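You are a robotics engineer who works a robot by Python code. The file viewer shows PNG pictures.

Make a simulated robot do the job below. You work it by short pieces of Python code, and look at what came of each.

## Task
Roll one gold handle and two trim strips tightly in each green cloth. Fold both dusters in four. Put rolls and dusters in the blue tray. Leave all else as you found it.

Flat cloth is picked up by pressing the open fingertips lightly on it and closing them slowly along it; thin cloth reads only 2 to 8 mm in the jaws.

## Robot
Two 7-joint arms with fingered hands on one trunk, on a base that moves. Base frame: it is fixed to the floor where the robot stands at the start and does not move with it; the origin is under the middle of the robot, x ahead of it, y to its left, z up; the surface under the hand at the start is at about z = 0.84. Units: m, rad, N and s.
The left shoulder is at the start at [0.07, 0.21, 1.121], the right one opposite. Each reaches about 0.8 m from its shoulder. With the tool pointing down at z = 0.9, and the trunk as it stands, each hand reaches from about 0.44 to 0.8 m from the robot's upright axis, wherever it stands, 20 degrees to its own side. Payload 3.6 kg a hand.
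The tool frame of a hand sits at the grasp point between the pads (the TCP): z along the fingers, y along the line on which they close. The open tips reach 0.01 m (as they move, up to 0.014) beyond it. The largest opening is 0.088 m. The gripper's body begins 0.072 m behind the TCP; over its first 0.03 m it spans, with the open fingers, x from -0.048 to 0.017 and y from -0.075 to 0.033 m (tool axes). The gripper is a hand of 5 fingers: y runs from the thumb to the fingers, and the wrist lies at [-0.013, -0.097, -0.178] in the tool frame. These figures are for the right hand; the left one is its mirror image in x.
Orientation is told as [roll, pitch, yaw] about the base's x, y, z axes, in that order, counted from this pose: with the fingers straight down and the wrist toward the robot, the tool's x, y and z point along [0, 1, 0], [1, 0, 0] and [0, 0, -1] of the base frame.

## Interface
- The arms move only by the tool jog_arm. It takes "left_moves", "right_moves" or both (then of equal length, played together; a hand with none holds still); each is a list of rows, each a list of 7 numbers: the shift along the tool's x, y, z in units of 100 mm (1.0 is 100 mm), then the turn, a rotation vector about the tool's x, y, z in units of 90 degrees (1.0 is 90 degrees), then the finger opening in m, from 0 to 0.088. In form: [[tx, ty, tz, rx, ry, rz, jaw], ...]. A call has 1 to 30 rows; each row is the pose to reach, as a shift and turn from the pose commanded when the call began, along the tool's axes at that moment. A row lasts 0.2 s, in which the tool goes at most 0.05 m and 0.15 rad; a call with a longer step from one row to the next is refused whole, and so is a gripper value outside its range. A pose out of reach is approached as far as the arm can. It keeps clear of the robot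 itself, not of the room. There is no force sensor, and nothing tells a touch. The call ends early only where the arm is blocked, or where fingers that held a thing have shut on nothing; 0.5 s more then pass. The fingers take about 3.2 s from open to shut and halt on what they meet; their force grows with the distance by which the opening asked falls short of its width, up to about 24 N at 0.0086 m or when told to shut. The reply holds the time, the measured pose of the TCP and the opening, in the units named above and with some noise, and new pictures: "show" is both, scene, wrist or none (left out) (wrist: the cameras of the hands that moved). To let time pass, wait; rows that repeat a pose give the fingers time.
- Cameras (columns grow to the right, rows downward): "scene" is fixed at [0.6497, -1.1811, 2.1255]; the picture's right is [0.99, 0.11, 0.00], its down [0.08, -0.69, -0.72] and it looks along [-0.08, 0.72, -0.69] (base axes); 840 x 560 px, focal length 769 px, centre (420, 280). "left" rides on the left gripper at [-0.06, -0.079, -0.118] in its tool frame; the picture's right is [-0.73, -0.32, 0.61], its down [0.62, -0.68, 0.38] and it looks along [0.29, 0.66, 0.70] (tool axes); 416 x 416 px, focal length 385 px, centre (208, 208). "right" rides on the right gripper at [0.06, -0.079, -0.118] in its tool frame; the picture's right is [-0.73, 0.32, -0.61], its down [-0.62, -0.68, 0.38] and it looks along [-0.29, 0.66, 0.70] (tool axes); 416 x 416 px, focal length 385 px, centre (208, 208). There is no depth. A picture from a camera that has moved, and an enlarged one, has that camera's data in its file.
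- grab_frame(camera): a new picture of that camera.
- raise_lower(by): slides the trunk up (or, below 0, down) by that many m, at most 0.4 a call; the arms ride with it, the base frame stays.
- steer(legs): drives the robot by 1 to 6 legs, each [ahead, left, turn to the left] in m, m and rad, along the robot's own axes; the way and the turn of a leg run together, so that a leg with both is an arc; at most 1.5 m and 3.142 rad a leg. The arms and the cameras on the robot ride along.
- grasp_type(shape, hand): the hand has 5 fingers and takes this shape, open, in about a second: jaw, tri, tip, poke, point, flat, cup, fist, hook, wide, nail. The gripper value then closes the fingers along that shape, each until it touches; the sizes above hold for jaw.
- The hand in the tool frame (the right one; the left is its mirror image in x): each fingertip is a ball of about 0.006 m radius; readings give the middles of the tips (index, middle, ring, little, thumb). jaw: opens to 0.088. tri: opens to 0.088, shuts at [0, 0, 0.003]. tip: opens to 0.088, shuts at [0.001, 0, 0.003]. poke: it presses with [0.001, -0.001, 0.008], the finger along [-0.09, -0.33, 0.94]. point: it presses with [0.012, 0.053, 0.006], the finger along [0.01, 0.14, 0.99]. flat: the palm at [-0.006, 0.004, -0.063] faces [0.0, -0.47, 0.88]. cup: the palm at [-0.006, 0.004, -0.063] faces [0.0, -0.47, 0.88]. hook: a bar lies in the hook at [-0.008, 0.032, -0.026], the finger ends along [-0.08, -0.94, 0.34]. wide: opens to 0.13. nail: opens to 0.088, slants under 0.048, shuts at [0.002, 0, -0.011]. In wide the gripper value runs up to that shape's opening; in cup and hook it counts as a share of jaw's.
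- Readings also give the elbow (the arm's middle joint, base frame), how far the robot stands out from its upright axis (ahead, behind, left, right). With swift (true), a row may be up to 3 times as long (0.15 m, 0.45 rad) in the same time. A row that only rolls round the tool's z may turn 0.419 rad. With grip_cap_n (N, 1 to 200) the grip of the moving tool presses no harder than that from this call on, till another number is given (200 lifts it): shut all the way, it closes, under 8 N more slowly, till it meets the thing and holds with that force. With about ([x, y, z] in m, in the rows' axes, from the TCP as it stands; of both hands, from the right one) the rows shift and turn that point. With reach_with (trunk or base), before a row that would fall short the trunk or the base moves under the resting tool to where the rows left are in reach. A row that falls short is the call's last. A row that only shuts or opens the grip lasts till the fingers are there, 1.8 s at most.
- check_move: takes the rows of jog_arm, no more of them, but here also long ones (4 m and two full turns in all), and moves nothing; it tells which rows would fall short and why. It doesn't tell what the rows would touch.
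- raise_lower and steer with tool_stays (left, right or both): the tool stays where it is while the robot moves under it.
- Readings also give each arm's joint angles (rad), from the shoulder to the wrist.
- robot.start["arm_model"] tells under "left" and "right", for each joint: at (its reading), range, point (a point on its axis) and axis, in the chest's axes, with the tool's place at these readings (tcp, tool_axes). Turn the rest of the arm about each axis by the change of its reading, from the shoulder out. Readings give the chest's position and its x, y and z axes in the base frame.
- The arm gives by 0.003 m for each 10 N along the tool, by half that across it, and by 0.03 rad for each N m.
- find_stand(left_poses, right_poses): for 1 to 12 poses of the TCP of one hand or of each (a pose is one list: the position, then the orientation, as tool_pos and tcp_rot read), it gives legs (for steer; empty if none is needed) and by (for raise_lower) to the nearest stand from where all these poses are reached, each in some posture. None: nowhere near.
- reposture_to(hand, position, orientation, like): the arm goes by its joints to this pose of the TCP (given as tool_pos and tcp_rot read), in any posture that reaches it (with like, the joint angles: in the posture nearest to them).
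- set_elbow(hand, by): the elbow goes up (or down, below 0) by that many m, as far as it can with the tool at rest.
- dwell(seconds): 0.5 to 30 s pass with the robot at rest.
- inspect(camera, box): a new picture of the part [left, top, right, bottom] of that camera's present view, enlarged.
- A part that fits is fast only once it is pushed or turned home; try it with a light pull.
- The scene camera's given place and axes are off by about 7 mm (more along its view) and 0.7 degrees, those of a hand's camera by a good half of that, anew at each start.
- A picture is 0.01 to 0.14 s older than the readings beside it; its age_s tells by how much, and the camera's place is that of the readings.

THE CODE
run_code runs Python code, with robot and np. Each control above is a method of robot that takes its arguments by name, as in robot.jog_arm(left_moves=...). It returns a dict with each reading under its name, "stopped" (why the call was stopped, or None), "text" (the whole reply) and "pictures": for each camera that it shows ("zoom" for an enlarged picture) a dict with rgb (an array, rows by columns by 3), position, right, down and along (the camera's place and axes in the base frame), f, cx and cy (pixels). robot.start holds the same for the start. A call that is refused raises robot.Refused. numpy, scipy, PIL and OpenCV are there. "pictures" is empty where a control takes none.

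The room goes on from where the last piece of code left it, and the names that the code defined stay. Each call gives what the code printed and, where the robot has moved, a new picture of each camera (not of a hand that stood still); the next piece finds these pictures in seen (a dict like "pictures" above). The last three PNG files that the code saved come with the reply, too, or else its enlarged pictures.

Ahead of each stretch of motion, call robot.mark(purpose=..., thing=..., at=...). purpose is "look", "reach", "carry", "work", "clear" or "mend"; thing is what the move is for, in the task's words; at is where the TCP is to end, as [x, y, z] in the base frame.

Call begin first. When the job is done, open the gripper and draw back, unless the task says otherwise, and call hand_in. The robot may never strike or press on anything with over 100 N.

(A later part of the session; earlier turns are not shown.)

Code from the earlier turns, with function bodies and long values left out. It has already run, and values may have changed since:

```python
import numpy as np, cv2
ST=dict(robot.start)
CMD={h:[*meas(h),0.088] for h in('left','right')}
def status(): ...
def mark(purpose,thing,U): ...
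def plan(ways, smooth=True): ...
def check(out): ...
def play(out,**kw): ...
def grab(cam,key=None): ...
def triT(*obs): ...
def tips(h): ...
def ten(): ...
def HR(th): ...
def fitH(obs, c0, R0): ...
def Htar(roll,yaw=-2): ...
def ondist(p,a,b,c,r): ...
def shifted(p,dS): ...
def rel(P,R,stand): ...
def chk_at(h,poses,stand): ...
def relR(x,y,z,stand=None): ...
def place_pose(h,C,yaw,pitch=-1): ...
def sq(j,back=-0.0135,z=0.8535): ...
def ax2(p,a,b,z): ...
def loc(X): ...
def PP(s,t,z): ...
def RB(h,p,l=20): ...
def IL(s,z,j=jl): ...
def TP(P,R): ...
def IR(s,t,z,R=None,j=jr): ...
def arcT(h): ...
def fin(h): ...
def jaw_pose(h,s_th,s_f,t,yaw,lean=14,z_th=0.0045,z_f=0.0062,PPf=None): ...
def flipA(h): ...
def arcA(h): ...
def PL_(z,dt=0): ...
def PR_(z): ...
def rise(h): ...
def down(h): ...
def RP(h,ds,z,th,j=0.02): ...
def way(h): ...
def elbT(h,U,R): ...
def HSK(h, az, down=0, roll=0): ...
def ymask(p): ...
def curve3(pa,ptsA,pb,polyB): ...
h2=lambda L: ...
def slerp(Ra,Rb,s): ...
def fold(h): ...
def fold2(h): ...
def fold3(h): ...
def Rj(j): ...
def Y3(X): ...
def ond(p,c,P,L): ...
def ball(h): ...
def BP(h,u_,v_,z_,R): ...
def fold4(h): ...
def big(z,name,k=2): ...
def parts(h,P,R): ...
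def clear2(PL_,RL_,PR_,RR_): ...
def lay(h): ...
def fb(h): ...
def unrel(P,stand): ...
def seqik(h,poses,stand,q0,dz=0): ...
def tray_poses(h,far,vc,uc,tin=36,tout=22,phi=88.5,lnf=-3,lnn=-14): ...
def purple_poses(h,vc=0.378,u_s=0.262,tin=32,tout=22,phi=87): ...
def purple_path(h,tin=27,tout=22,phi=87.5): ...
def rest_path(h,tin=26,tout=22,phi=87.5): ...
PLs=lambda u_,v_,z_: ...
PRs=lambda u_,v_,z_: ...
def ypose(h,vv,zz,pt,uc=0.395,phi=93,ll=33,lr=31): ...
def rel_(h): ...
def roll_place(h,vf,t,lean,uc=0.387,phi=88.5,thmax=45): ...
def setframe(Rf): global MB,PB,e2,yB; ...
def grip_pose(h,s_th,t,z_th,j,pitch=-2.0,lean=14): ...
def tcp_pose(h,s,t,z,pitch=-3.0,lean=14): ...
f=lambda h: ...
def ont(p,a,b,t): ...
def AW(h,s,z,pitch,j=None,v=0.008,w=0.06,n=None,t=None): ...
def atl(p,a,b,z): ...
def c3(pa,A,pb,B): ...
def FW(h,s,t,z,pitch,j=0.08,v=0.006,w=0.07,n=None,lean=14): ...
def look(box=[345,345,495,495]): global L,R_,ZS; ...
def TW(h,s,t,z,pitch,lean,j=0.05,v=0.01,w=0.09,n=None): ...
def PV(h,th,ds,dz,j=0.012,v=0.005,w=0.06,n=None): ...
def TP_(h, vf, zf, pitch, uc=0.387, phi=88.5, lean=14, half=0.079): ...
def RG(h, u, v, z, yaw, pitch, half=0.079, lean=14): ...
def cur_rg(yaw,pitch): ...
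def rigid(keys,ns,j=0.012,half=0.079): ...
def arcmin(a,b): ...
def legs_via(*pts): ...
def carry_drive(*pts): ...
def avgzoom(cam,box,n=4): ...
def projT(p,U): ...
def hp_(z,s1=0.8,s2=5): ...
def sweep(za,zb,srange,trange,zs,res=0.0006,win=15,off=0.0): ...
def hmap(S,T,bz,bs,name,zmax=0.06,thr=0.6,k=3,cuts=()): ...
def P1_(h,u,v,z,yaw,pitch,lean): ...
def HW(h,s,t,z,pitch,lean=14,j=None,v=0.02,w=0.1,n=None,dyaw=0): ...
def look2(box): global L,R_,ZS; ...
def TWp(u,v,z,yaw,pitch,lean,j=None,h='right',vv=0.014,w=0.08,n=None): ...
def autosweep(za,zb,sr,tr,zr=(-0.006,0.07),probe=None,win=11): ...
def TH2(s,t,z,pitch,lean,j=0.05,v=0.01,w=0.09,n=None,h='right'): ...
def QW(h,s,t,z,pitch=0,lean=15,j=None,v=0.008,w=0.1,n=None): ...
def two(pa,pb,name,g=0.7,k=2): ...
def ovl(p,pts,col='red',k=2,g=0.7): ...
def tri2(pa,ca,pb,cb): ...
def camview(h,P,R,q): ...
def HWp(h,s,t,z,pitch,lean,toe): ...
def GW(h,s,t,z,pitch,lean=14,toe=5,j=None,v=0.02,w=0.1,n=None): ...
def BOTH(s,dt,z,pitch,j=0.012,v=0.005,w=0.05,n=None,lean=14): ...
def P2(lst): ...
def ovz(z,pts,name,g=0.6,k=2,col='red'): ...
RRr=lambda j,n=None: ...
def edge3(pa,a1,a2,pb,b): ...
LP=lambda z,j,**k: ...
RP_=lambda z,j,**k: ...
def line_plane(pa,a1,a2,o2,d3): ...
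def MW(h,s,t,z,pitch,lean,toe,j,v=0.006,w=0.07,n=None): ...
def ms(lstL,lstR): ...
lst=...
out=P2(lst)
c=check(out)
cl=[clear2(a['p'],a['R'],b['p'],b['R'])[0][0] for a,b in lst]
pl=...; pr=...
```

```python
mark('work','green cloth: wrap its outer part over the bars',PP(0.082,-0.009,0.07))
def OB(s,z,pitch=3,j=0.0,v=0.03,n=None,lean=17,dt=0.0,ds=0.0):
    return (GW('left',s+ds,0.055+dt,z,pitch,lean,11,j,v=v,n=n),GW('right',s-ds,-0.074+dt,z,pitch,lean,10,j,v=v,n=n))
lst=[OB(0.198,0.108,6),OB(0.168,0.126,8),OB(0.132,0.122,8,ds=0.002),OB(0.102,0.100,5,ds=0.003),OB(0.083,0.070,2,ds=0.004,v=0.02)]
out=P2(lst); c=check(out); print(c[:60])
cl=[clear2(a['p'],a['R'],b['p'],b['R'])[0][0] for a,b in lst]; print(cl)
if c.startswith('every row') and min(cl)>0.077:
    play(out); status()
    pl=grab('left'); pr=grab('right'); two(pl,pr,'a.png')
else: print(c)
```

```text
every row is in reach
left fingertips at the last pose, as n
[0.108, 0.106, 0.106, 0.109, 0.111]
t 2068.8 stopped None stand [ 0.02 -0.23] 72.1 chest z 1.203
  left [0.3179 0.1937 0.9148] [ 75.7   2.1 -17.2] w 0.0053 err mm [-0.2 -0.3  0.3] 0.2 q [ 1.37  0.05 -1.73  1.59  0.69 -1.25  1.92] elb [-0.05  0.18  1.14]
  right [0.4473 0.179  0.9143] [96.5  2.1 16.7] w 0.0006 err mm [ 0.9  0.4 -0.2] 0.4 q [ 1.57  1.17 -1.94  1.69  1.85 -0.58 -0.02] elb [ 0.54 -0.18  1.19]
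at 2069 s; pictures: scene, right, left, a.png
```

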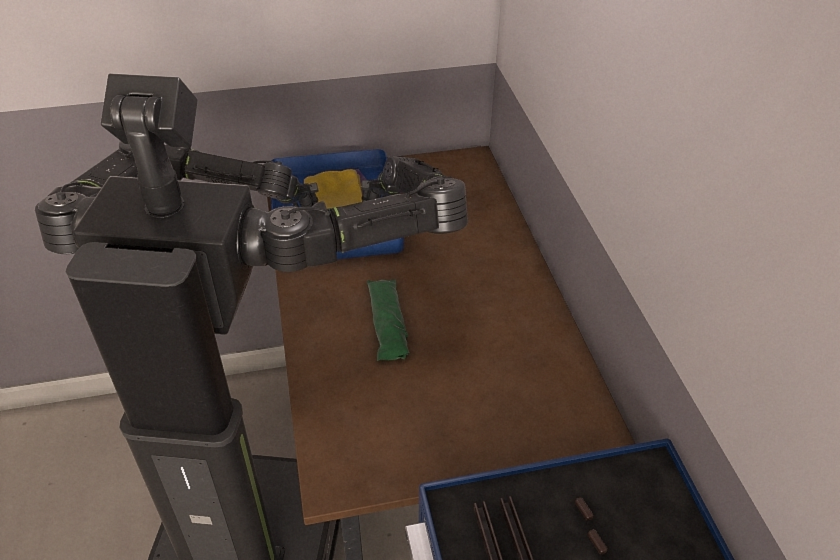

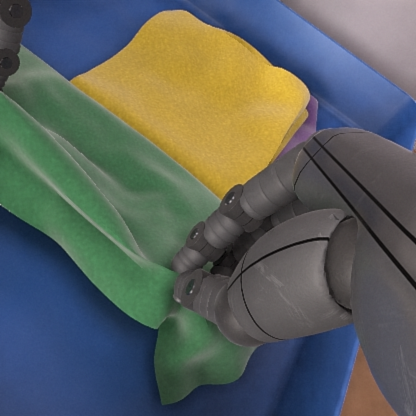

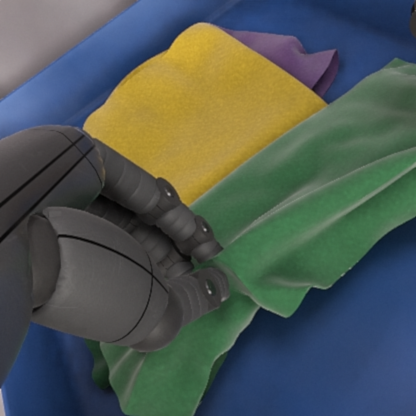

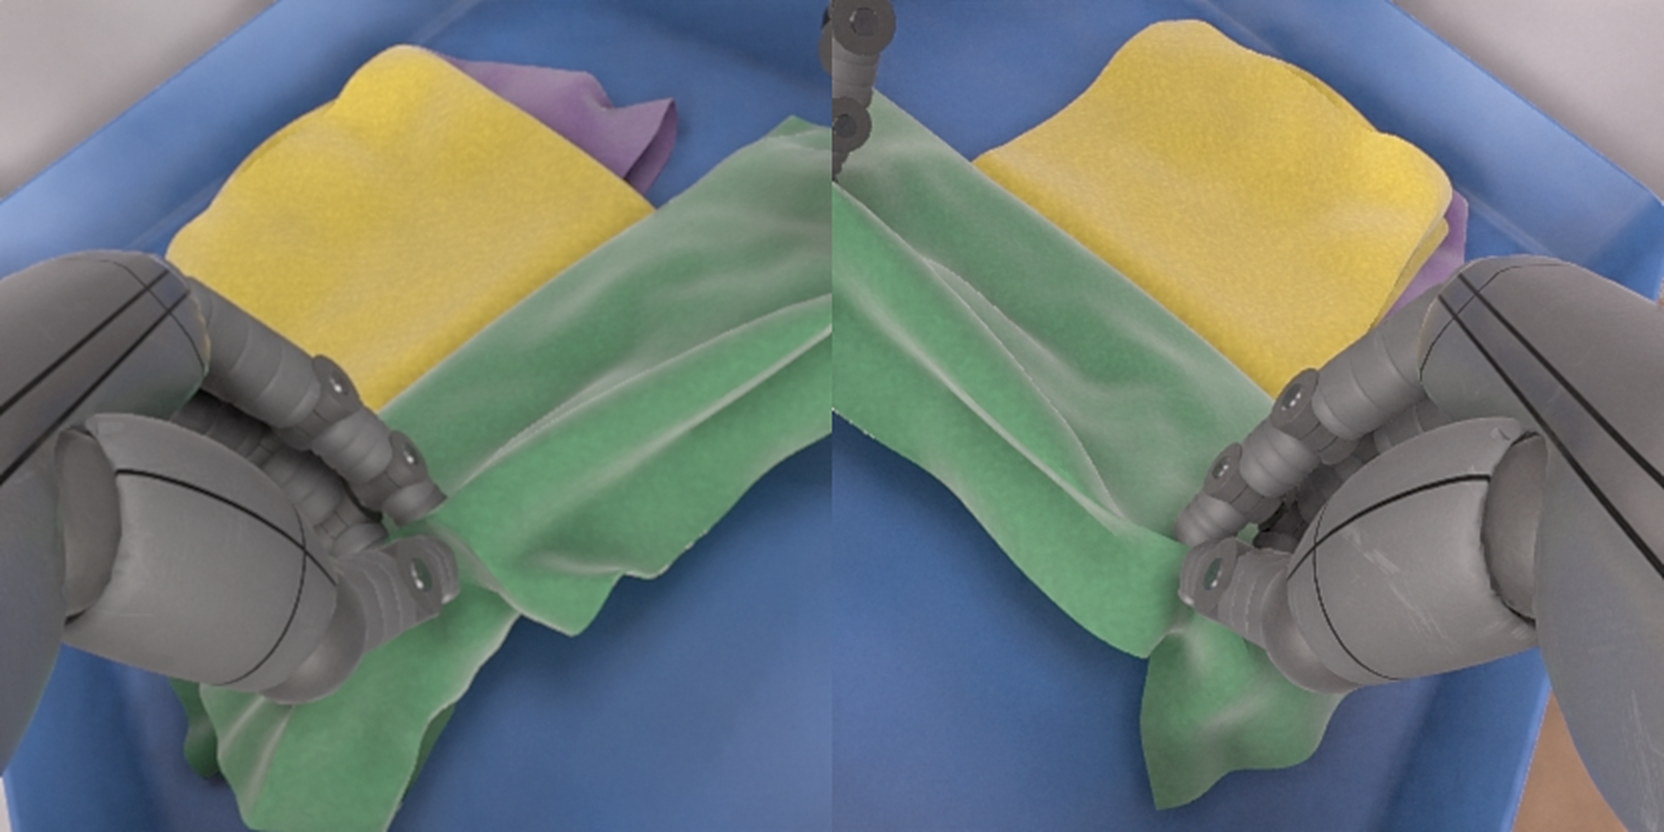

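```python
ms([('front',(385,410),0.022),('front',(520,305),0.022),('front',(655,210),0.022),('front',(795,118),0.012)],[('front',(880,92),0.02),('front',(975,162),0.022),('front',(1120,278),0.022),('front',(1275,400),0.022)])
lst=[OB(0.070,0.045,1,ds=0.004,v=0.015,lean=15)]
out=P2(lst); c=check(out); print(c[:60])
cl=[clear2(a['p'],a['R'],b['p'],b['R'])[0][0] for a,b in lst]; print(cl)
if c.startswith('every row') and min(cl)>0.077:
    play(out); status()
    pl=grab('left'); pr=grab('right'); two(pl,pr,'a.png')
else: print(c)
```

```text
L front [0.1662 0.0394 0.022 ]
L front [ 0.1672 -0.0141  0.022 ]
L front [ 0.1649 -0.0662  0.022 ]
L front [ 0.1688 -0.1278  0.012 ]
R front [0.1681 0.1014 0.02  ]
R front [0.167  0.0612 0.022 ]
R front [0.1649 0.0007 0.022 ]
R front [ 0.1634 -0.0619  0.022 ]
every row is in reach
left fingertips at the last pose, as n
[0.103]
t 2070.0 stopped None stand [ 0.02 -0.23] 72.1 chest z 1.203
  left [0.3177 0.1812 0.8893] [ 75.9   0.9 -15.1] w 0.0053 err mm [ 0.3  0.1 -0.2] 0.3 q [ 1.33  0.01 -1.77  1.57  0.63 -1.28  1.95] elb [-0.04  0.18  1.12]
  right [0.4466 0.166  0.8893] [96.5  0.8 14.9] w 0.0006 err mm [ 1.   0.3 -0.2] 0.3 q [ 1.52  1.2  -1.96  1.73  1.75 -0.49  0.01] elb [ 0.55 -0.19  1.18]
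at 2070 s; pictures: scene, right, left, a.png
```

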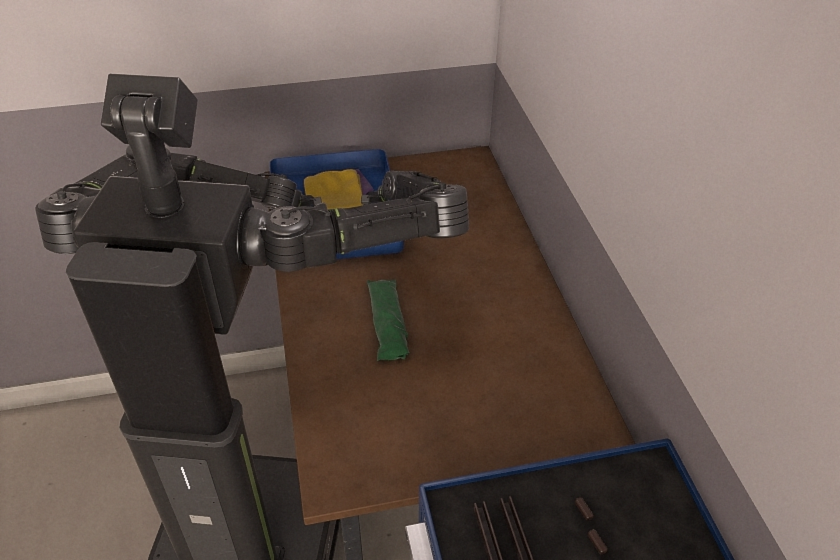

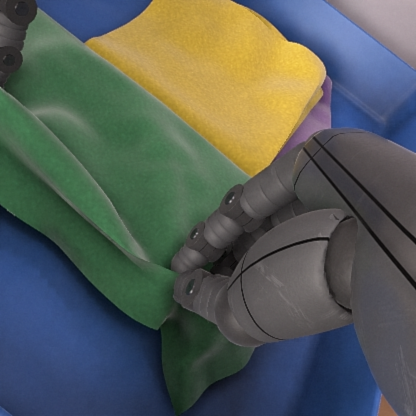

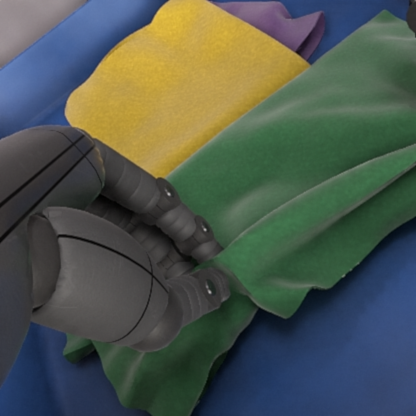

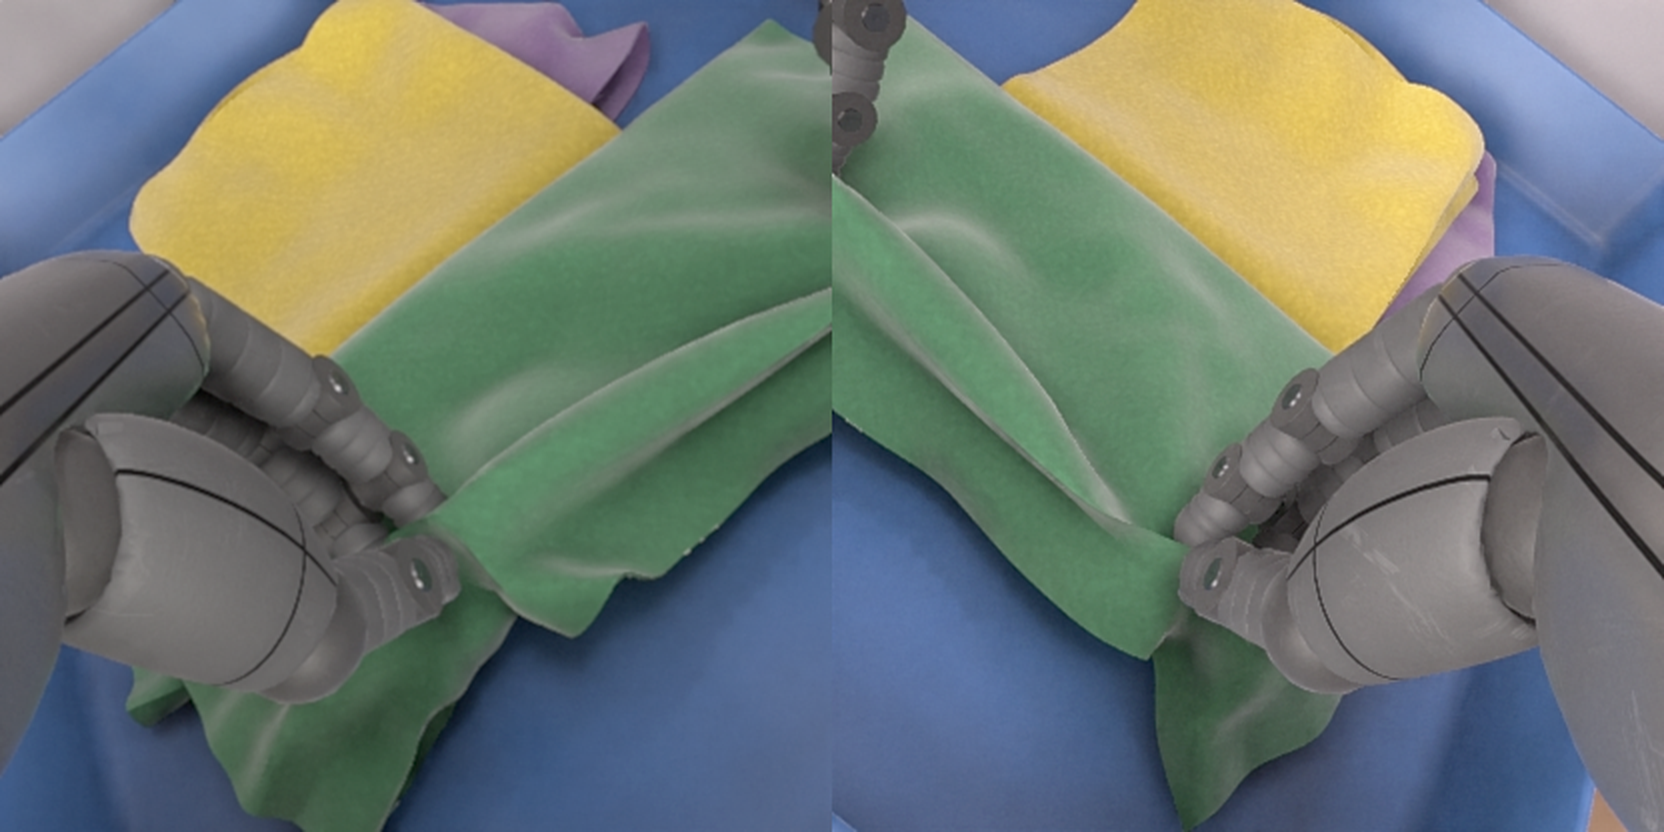

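```python
ms([('front',(338,355),0.022),('front',(480,232),0.022),('front',(622,127),0.022),('front',(772,20),0.012),('edge',(580,635),0.035),('edge',(690,550),0.03),('edge',(830,437),0.03)],[('front',(910,18),0.02),('front',(1003,88),0.022),('front',(1160,212),0.022),('front',(1335,355),0.022),('edge',(1145,658),0.03)])
```

```text
L front [0.1612 0.0412 0.022 ]
L front [ 0.1653 -0.0143  0.022 ]
L front [ 0.1632 -0.0665  0.022 ]
L front [ 0.1706 -0.131   0.012 ]
L edge [0.0473 0.0379 0.035 ]
L edge [0.0487 0.0117 0.03  ]
L edge [ 0.0488 -0.0225  0.03  ]
R front [0.1628 0.0962 0.02  ]
R front [0.1616 0.0594 0.022 ]
R front [ 0.1614 -0.001   0.022 ]
R front [ 0.1595 -0.0689  0.022 ]
R edge [ 0.0469 -0.0737  0.03  ]
at 2070 s; pictures: none, as the robot has not moved
```

```python
mark('work','green cloth: lay its tail behind the bars',PP(0.066,-0.009,0.018))
lst=[OB(0.0665,0.028,0,ds=0.003,v=0.015,lean=13),OB(0.0645,0.0175,0,ds=0.003,v=0.012,lean=11)]
out=P2(lst); c=check(out); print(c[:60])
cl=[clear2(a['p'],a['R'],b['p'],b['R'])[0][0] for a,b in lst]; print(cl)
if c.startswith('every row') and min(cl)>0.077:
    play(out); status()
    mark('clear','green cloth: let go of the tail',PP(0.10,0.0,0.08))
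    lst=[OB(0.0645,0.0175,0,j=0.02,ds=0.003,n=4,lean=11),OB(0.068,0.045,2,j=0.03,ds=0.003,v=0.025,lean=13),
         (GW('left',0.115,0.08,0.085,12,14,7,0.06,v=0.04),GW('right',0.115,-0.064,0.085,12,14,6,0.06,v=0.04))]
    out=P2(lst); c=check(out); print(c[:60])
    cl=[clear2(a['p'],a['R'],b['p'],b['R'])[0][0] for a,b in lst]; print(cl)
    if c.startswith('every row') and min(cl)>0.077:
        play(out); status()
    pl=grab('left'); pr=grab('right'); two(pl,pr,'a.png')
else: print(c)
```

```text
every row is in reach
left fingertips at the last pose, as n
[0.095, 0.086]
t 2071.1 stopped None stand [ 0.02 -0.23] 72.1 chest z 1.203
  left [0.3172 0.1742 0.8621] [ 75.9   0.  -10.9] w 0.0053 err mm [ 0.2 -0.4  0.1] 0.3 q [ 1.29 -0.05 -1.81  1.51  0.6  -1.31  1.94] elb [-0.03  0.16  1.11]
  right [0.4464 0.1614 0.8618] [96.5  0.2 10.9] w 0.0006 err mm [ 1.   0.3 -0.2] 0.3 q [ 1.49  1.18 -2.01  1.74  1.54 -0.41  0.16] elb [ 0.55 -0.18  1.18]
every row is in reach
left fingertips at the last pose, as n
[0.086, 0.094, 0.096]
t 2074.7 stopped None stand [ 0.02 -0.23] 72.1 chest z 1.2029
  left [0.2944 0.2234 0.9298] [ 79.6  11.8 -14.2] w 0.0614 err mm [-0.3  0.   0.3] 0.3 q [ 1.46  0.09 -1.7   1.5   0.99 -1.23  1.78] elb [-0.06  0.19  1.16]
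  right [0.4394 0.2154 0.9298] [92.7 11.9 13.8] w 0.0611 err mm [0.8 0.3 0.3] 0.2 q [ 1.64  0.98 -1.94  1.55  1.77 -0.78  0.21] elb [ 0.53 -0.12  1.21]
at 2075 s; pictures: scene, right, left, a.png
```

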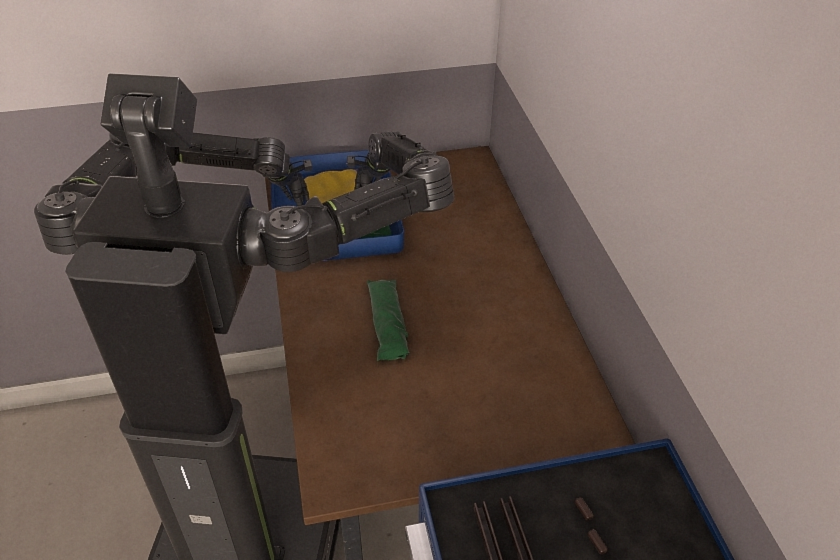

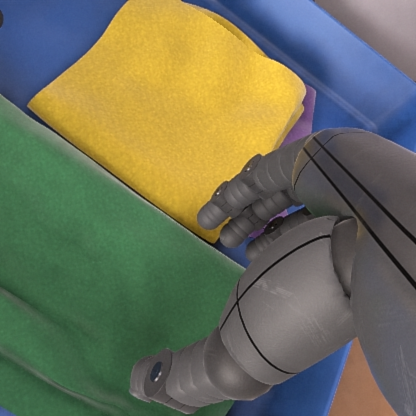

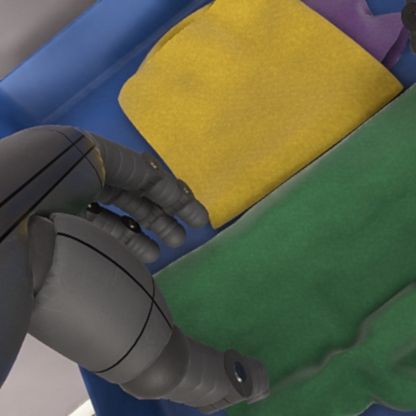

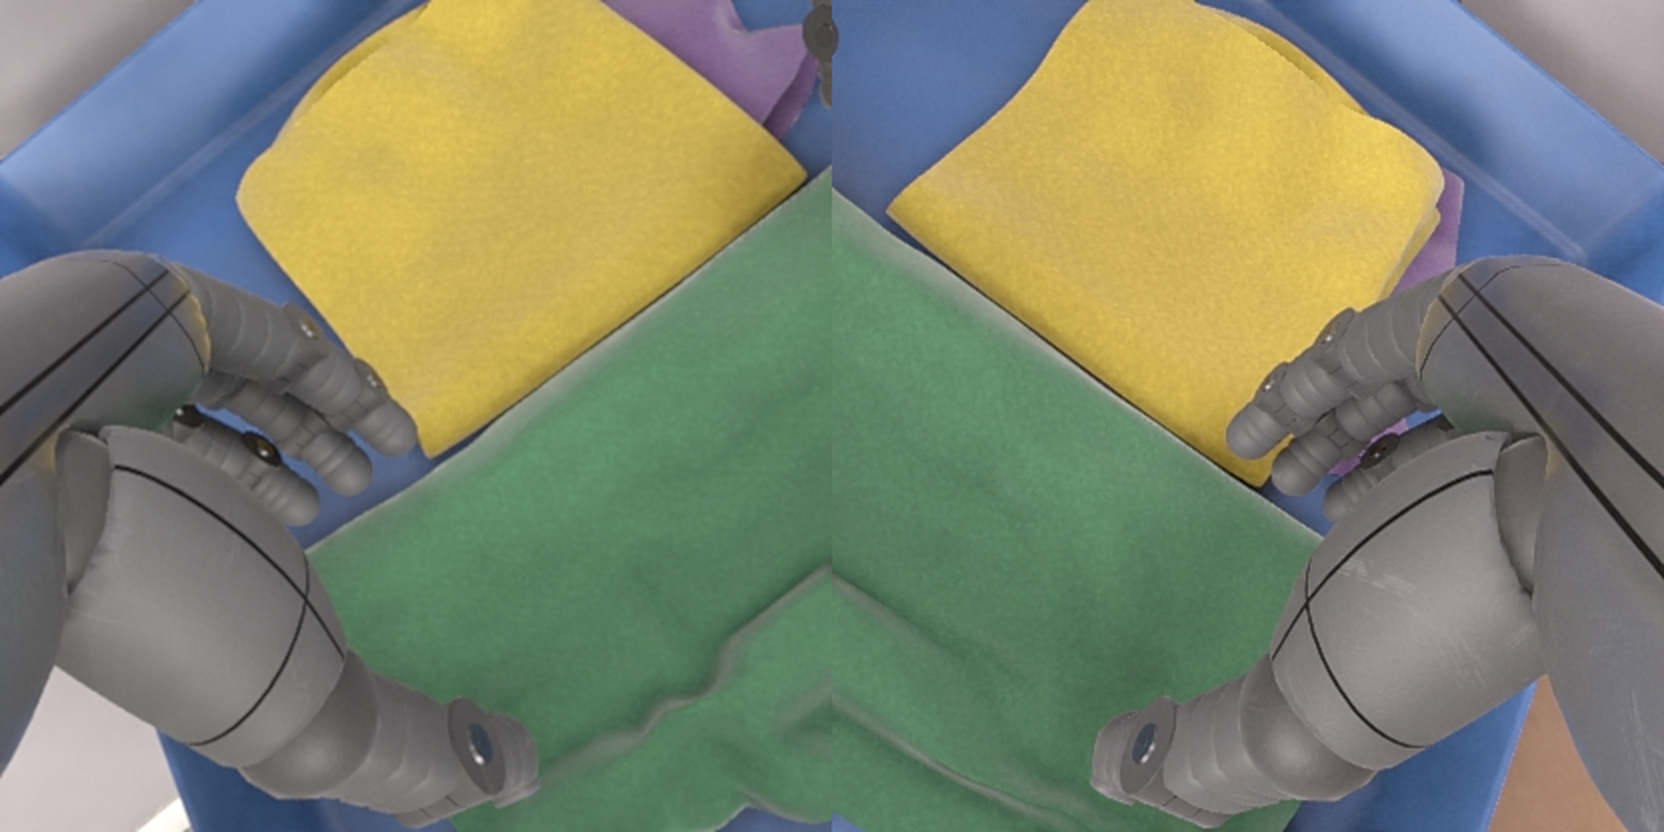

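```python
print('yellow L corner',np.round(triT((pl,428/2,457/2),(pr,(888-832)/2,212/2))[0] if isinstance(triT((pl,428/2,457/2),(pr,(888-832)/2,212/2)),tuple) else triT((pl,428/2,457/2),(pr,(888-832)/2,212/2)),4))
print('yellow R corner',triT((pl,806/2,176/2),(pr,(1262-832)/2,486/2)))
ms([('front',(310,550),0.015),('front',(480,437),0.018),('front',(700,268),0.018),('front',(830,168),0.018),('edge',(745,803),0.004),('purple',(778,135),0.006)],[('front',(1325,540),0.018),('front',(1100,380),0.018),('front',(836,192),0.018)])
za=avgzoom('left',[156,130,416,390],3); zb=avgzoom('right',[0,130,260,390],3)
r=autosweep(za,zb,(0.06,0.19),(-0.07,0.08),zr=(-0.004,0.045))
hmap(*r,'b.png',zmax=0.04,thr=0.5,k=3,cuts=(0.04,0.015,-0.005,-0.03))
```

```text
yellow L corner [0.3059 0.2826 0.8469]
yellow R corner (array([0.4527, 0.2727, 0.8504]), [0.0002, 0.0002])
L front [0.1676 0.1178 0.015 ]
L front [0.1624 0.0549 0.018 ]
L front [ 0.1638 -0.0266  0.018 ]
L front [ 0.1646 -0.0737  0.018 ]
L edge [0.0489 0.0568 0.004 ]
L purple [ 0.1915 -0.0803  0.006 ]
R front [ 0.165  -0.0984  0.018 ]
R front [ 0.1632 -0.0146  0.018 ]
R front [0.1614 0.0782 0.018 ]
match [ 0.4304 -0.0012]
at 2075 s; pictures: b.png
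```

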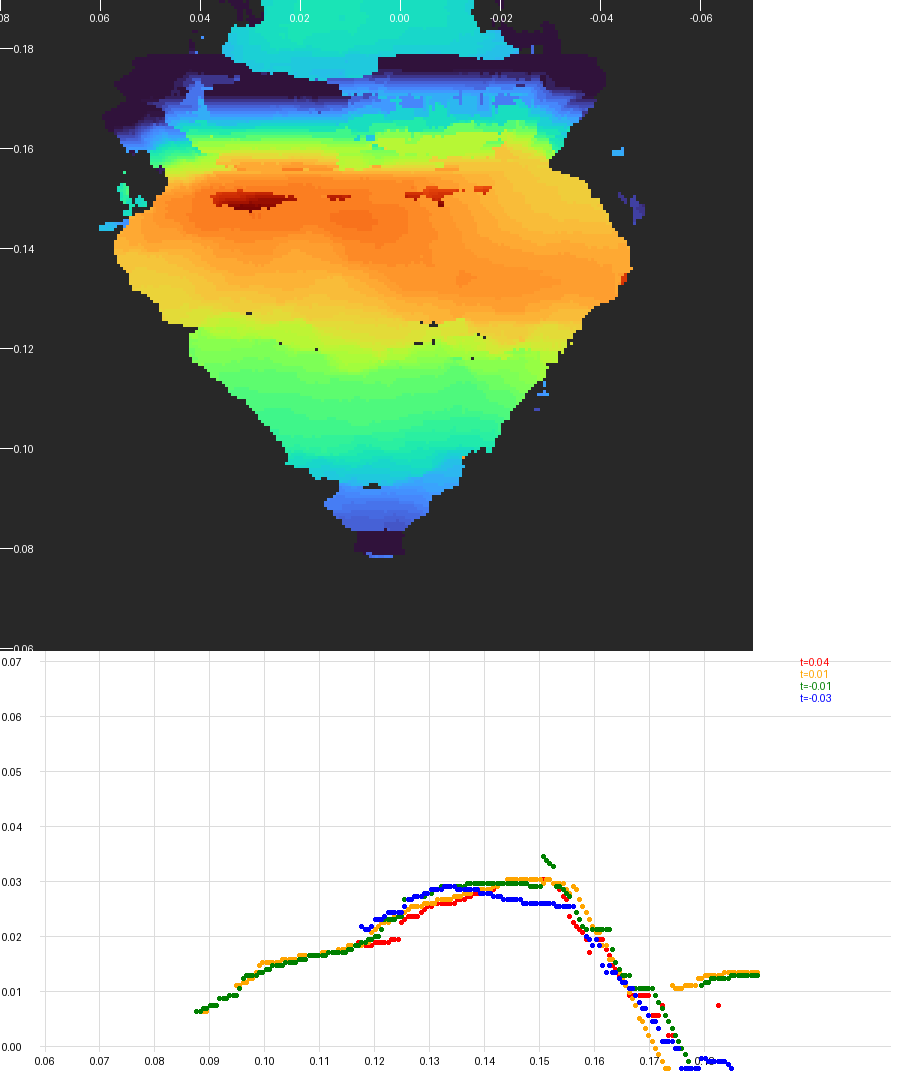

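```python
def GA(s,z,pitch=-3,j=0.074,v=0.02,n=None,lean=14,tl=0.082,tr=-0.064,toe=7,w=0.1):
    return (GW('left',s,tl,z,pitch,lean,toe+2,j,v=v,n=n,w=w),GW('right',s,tr,z,pitch,lean,toe-1,j,v=v,n=n,w=w))
mark('reach','green roll (first cloth)',PP(0.124,0.009,0.0105))
lst=[GA(0.1275,0.046,-1,v=0.03),GA(0.1275,0.02,-3,v=0.015),GA(0.1225,0.0112,-3,v=0.008)]
out=P2(lst); c=check(out); print(c[:60])
cl=[clear2(a['p'],a['R'],b['p'],b['R'])[0][0] for a,b in lst]; print(cl)
if c.startswith('every row') and min(cl)>0.077:
    play(out); status()
    for h in ('left','right'): print(np.round([loc(x) for x in tips(h)],4))
    pl=grab('left'); pr=grab('right'); two(pl,pr,'a.png')
else: print(c)
```

```text
every row is in reach
left fingertips at the last pose, as n
[0.108, 0.11, 0.11]
t 2076.9 stopped None stand [ 0.02 -0.23] 72.1 chest z 1.2029
  left [0.2927 0.2316 0.8559] [ 77.7  -2.9 -14.1] w 0.075 err mm [-0.5  0.6  0.2] 0.1 q [ 1.34  0.06 -1.88  1.5   0.56 -1.16  2.  ] elb [-0.06  0.18  1.12]
  right [0.4401 0.2228 0.8558] [92.8 -3.1 14. ] w 0.0744 err mm [1.2 0.1 0.1] 0.2 q [ 1.42  1.02 -1.95  1.55  1.68 -0.34  0.12] elb [ 0.53 -0.14  1.16]
[[0.1654 0.0704 0.0117]
 [0.1671 0.0831 0.0094]
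 [0.1701 0.0988 0.0068]
 [0.1687 0.1129 0.0171]
 [0.0795 0.0884 0.0061]]
[[ 0.1651 -0.0546  0.0118]
 [ 0.1659 -0.0683  0.0089]
 [ 0.1687 -0.0839  0.0071]
 [ 0.1663 -0.0976  0.0167]
 [ 0.0788 -0.0692  0.0058]]
at 2077 s; pictures: scene, right, left, a.png
```

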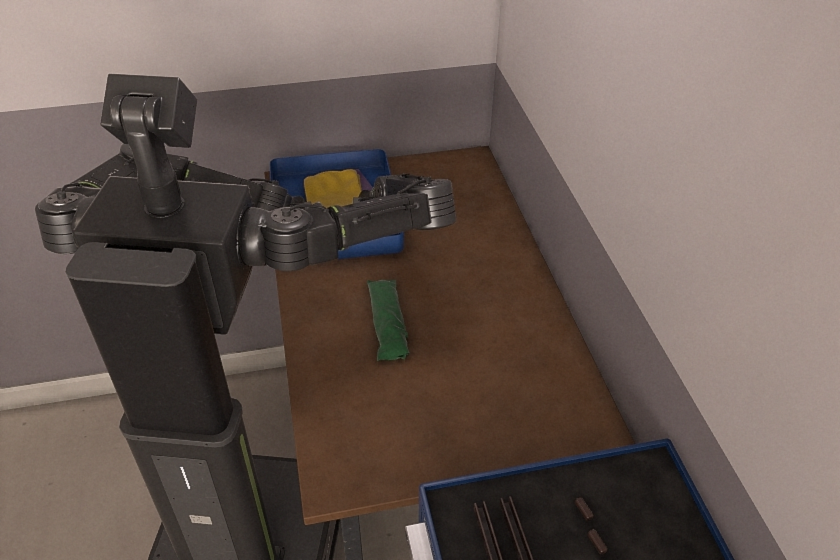

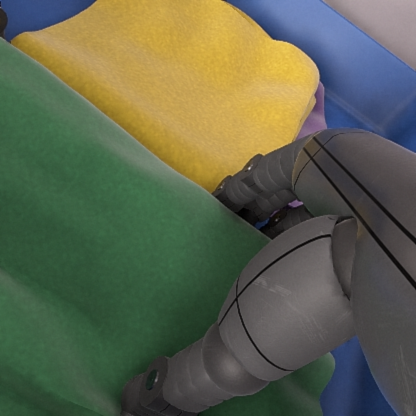

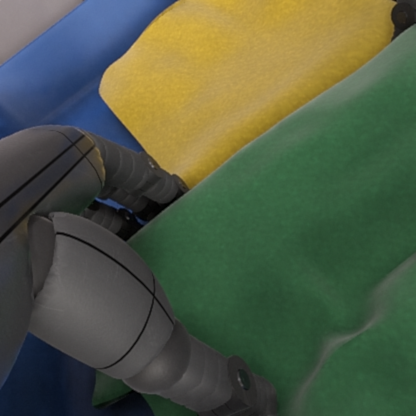

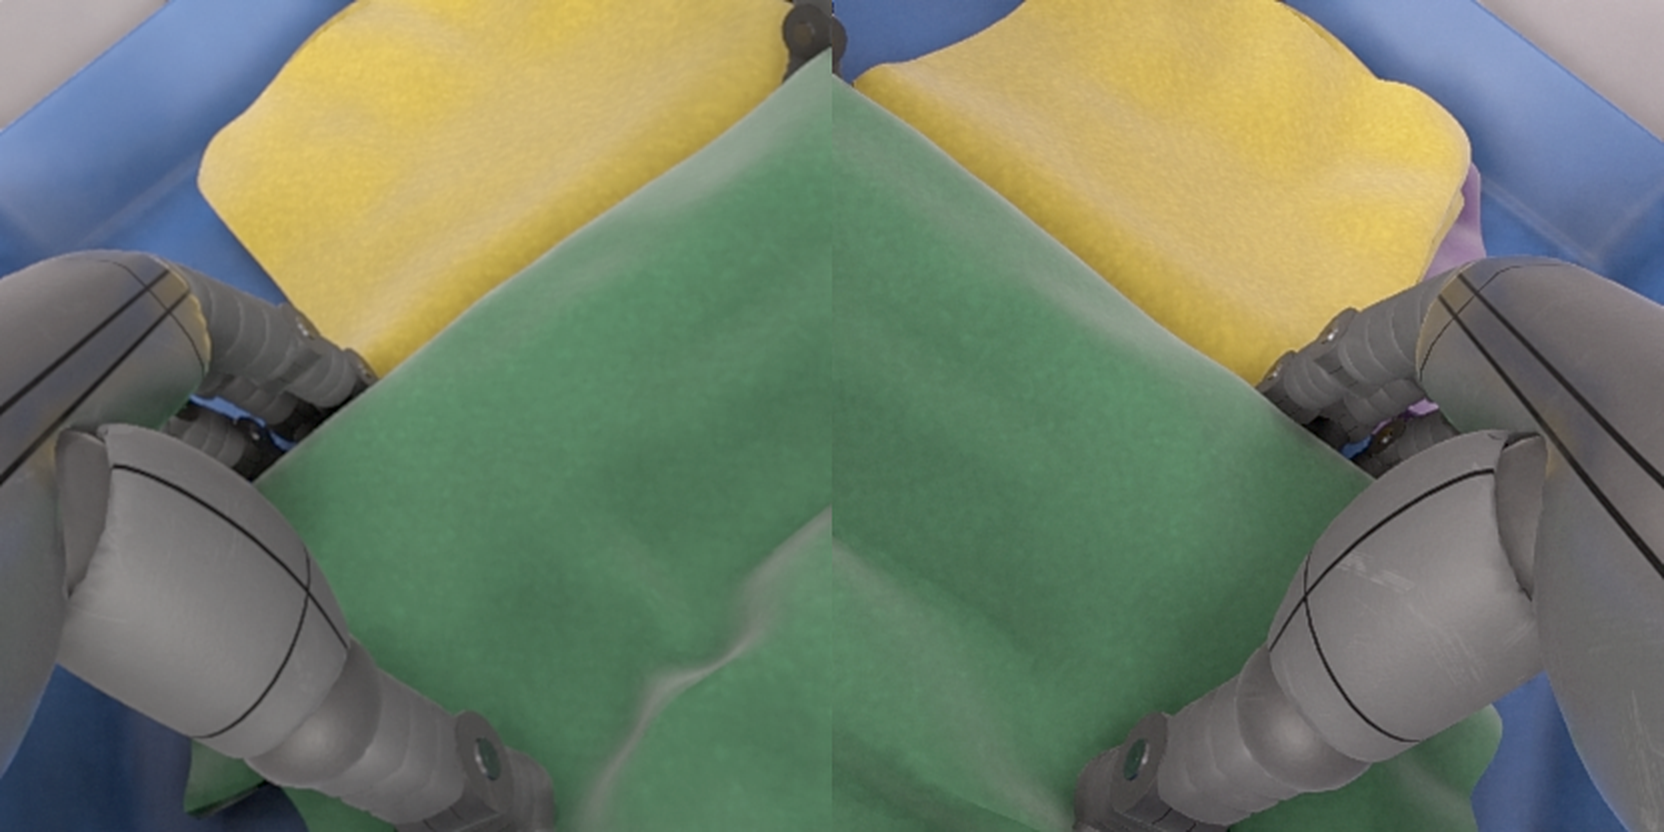

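```python
lst=[GA(0.1235,0.013,-3,j=0.058,n=4),GA(0.1235,0.0122,-3,j=0.046,n=3),GA(0.1235,0.0122,-3,j=0.0,n=8)]
out=P2(lst); c=check(out); print(c[:60])
play(out,grip_cap_n=10); status()
for h in ('left','right'): print(np.round([loc(x) for x in tips(h)],4))
pl=grab('left'); pr=grab('right'); two(pl,pr,'a.png')
```

```text
every row is in reach
left fingertips at the last pose, as n
t 2082.1 stopped None stand [ 0.02 -0.23] 72.1 chest z 1.2029
  left [0.2931 0.2323 0.8567] [ 77.7  -2.9 -14. ] w 0.044 err mm [-0.2  0.3  0. ] 0.1 q [ 1.34  0.06 -1.88  1.5   0.56 -1.16  1.99] elb [-0.06  0.18  1.12]
  right [0.4408 0.2236 0.8567] [92.8 -3.  13.9] w 0.044 err mm [ 1.8 -0.   0. ] 0.1 q [ 1.42  1.02 -1.95  1.55  1.68 -0.34  0.12] elb [ 0.53 -0.14  1.16]
[[0.1532 0.0723 0.0113]
 [0.1545 0.0855 0.0073]
 [0.1512 0.1004 0.0083]
 [0.1549 0.1152 0.014 ]
 [0.0961 0.0858 0.009 ]]
[[ 0.1516 -0.0569  0.0121]
 [ 0.1517 -0.0711  0.0083]
 [ 0.152  -0.0842  0.0066]
 [ 0.1514 -0.1007  0.0147]
 [ 0.0946 -0.0683  0.0081]]
at 2082 s; pictures: scene, right, left, a.png
```

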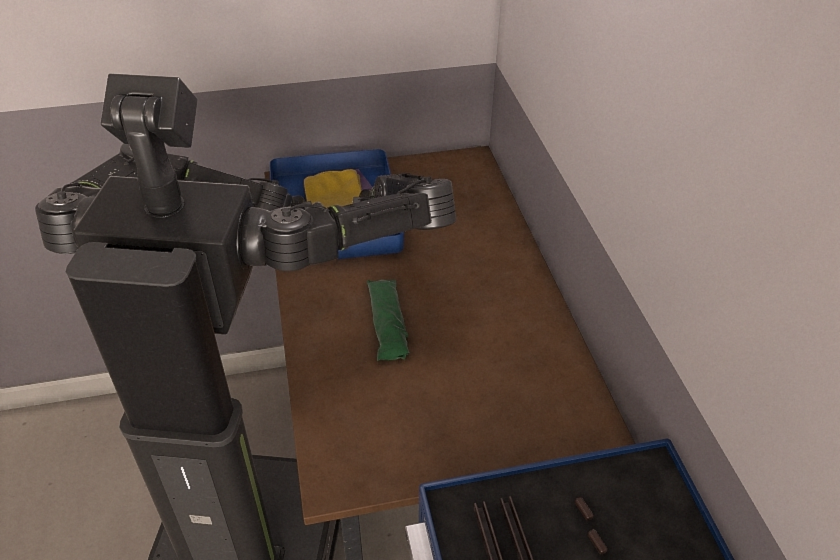

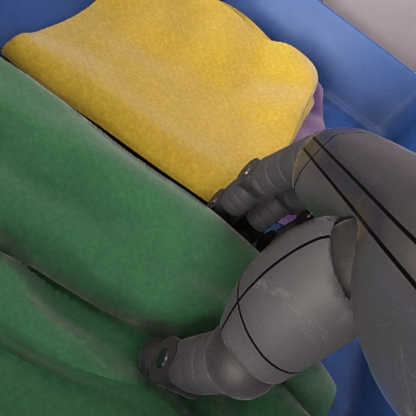

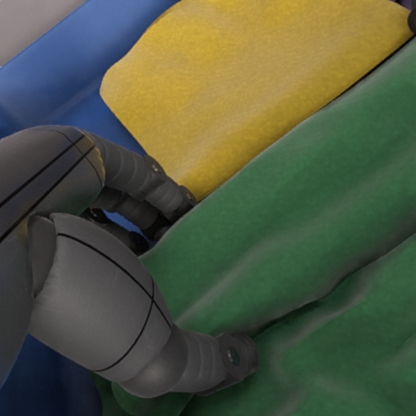

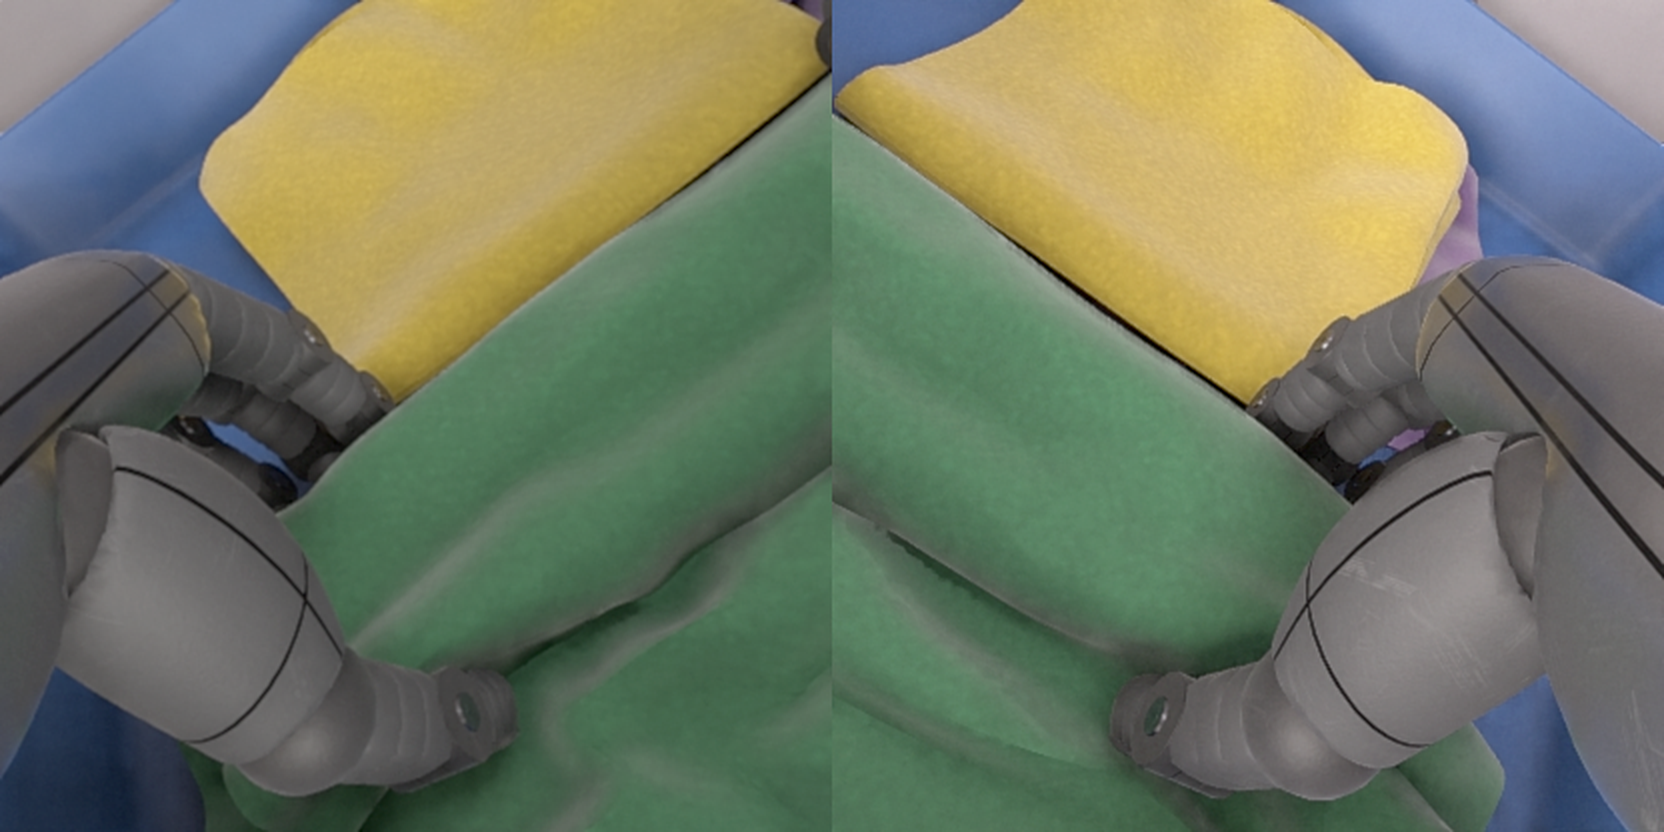

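```python
mark('work','green roll: tuck its tail under',PP(0.13,0.009,0.062))
lst=[GA(0.1235,0.026,-3,j=0.0,v=0.012)]
out=P2(lst); c=check(out); print(c[:60]); play(out); status()
if min(ST['left']['w'] if isinstance(ST.get('left'),dict) and 'w' in ST['left'] else 1,1)>0: pass
pl=grab('left'); pr=grab('right'); two(pl,pr,'a.png')
```

```text
every row is in reach
left fingertips at the last pose, as n
t 2083.1 stopped None stand [ 0.02 -0.23] 72.1 chest z 1.2029
  left [0.2934 0.2323 0.8705] [ 77.7  -2.9 -14. ] w 0.044 err mm [0.1 0.3 0. ] 0.1 q [ 1.36  0.07 -1.86  1.53  0.58 -1.18  1.98] elb [-0.06  0.18  1.13]
  right [0.4409 0.2242 0.8701] [92.8 -3.  13.9] w 0.044 err mm [ 1.9  0.6 -0.4] 0.1 q [ 1.45  1.03 -1.94  1.57  1.66 -0.37  0.15] elb [ 0.53 -0.14  1.17]
at 2083 s; pictures: scene, right, left, a.png
```

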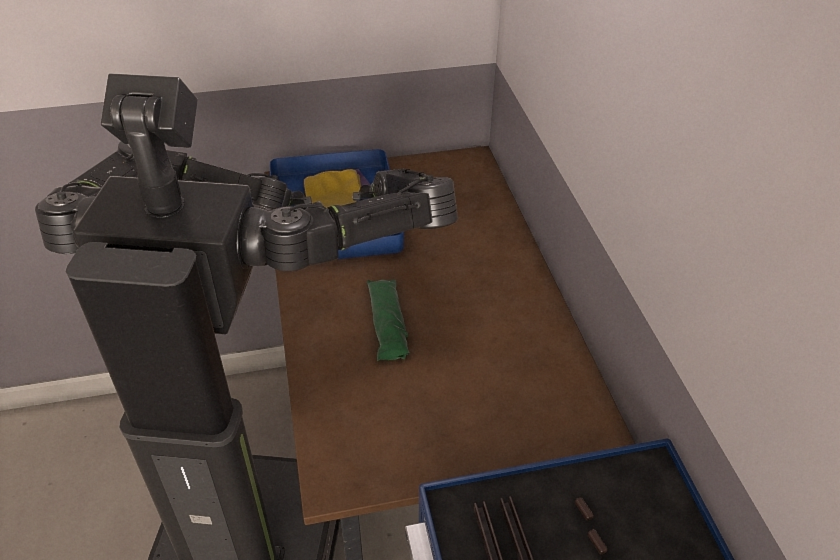

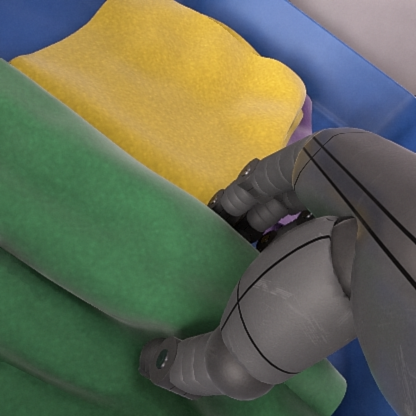

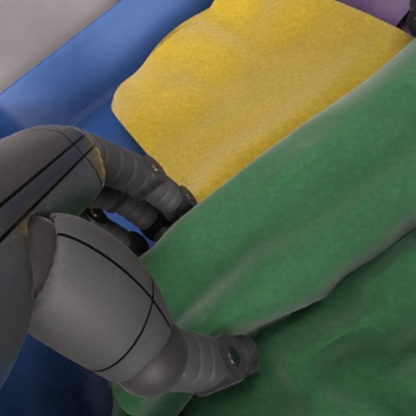

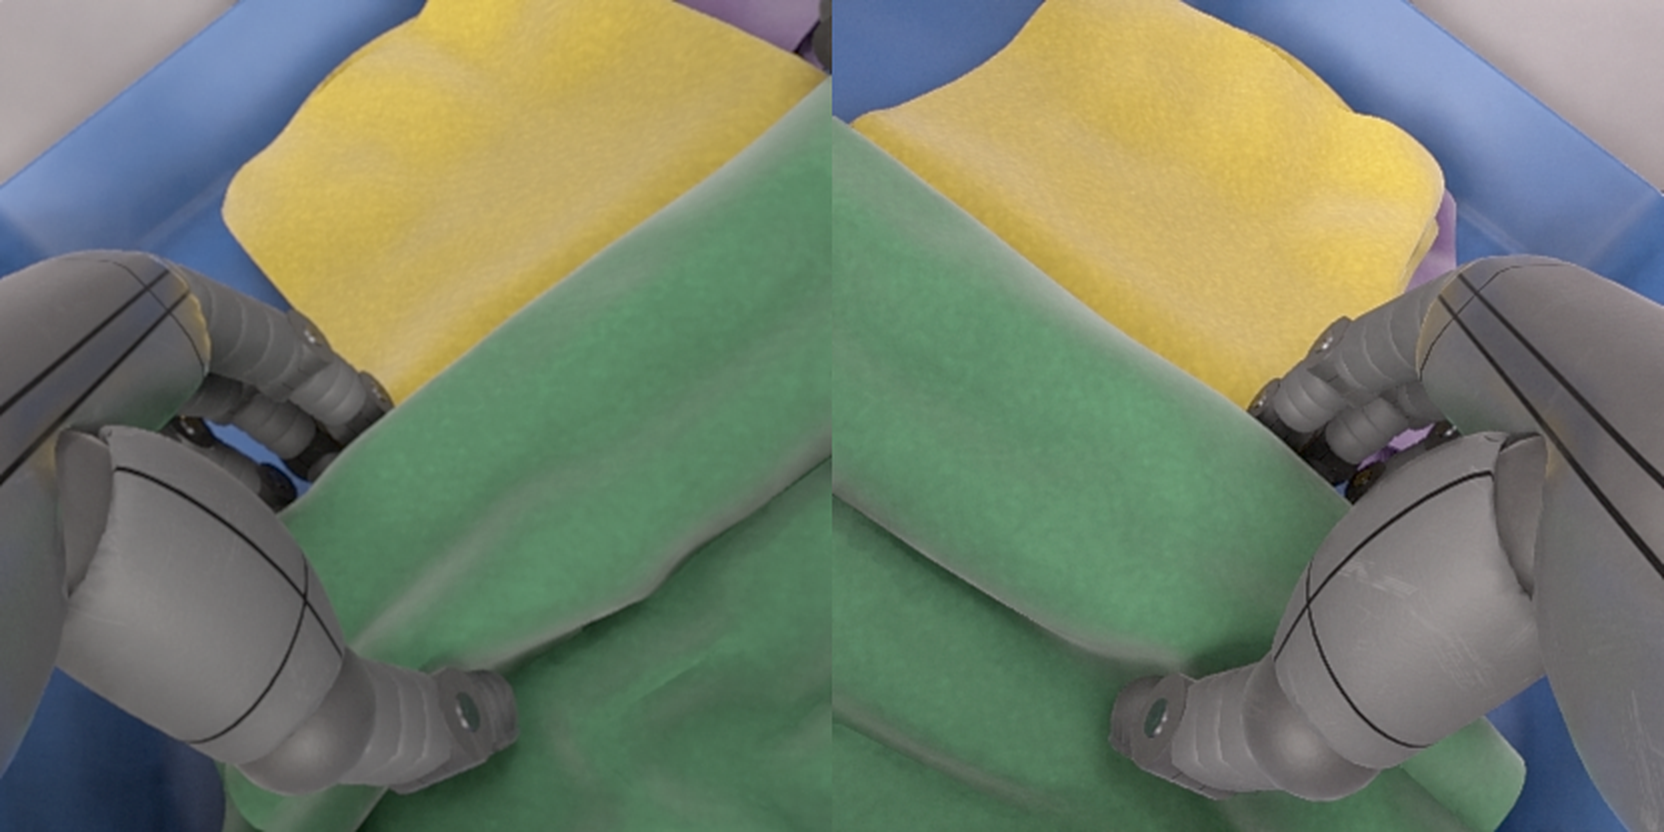

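```python
lst=[GA(0.130,0.046,-2,j=0.0,v=0.02),GA(0.140,0.066,0,j=0.0,v=0.02)]
out=P2(lst); c=check(out); print(c[:60]); play(out); status()
pl=grab('left'); pr=grab('right'); two(pl,pr,'a.png')
```

```text
every row is in reach
left fingertips at the last pose, as n
t 2084.5 stopped None stand [ 0.02 -0.23] 72.1 chest z 1.204
  left [0.2944 0.2489 0.9108] [ 78.   -0.1 -13.9] w 0.044 err mm [0.2 0.4 0.3] 0.3 q [ 1.44  0.1  -1.8   1.52  0.73 -1.18  1.87] elb [-0.06  0.19  1.16]
  right [0.4415 0.2397 0.9103] [92.6 -0.1 14. ] w 0.044 err mm [ 1.5 -0.4 -0.2] 0.2 q [ 1.55  1.   -1.93  1.55  1.73 -0.51  0.16] elb [ 0.53 -0.13  1.19]
at 2084 s; pictures: scene, right, left, a.png
```

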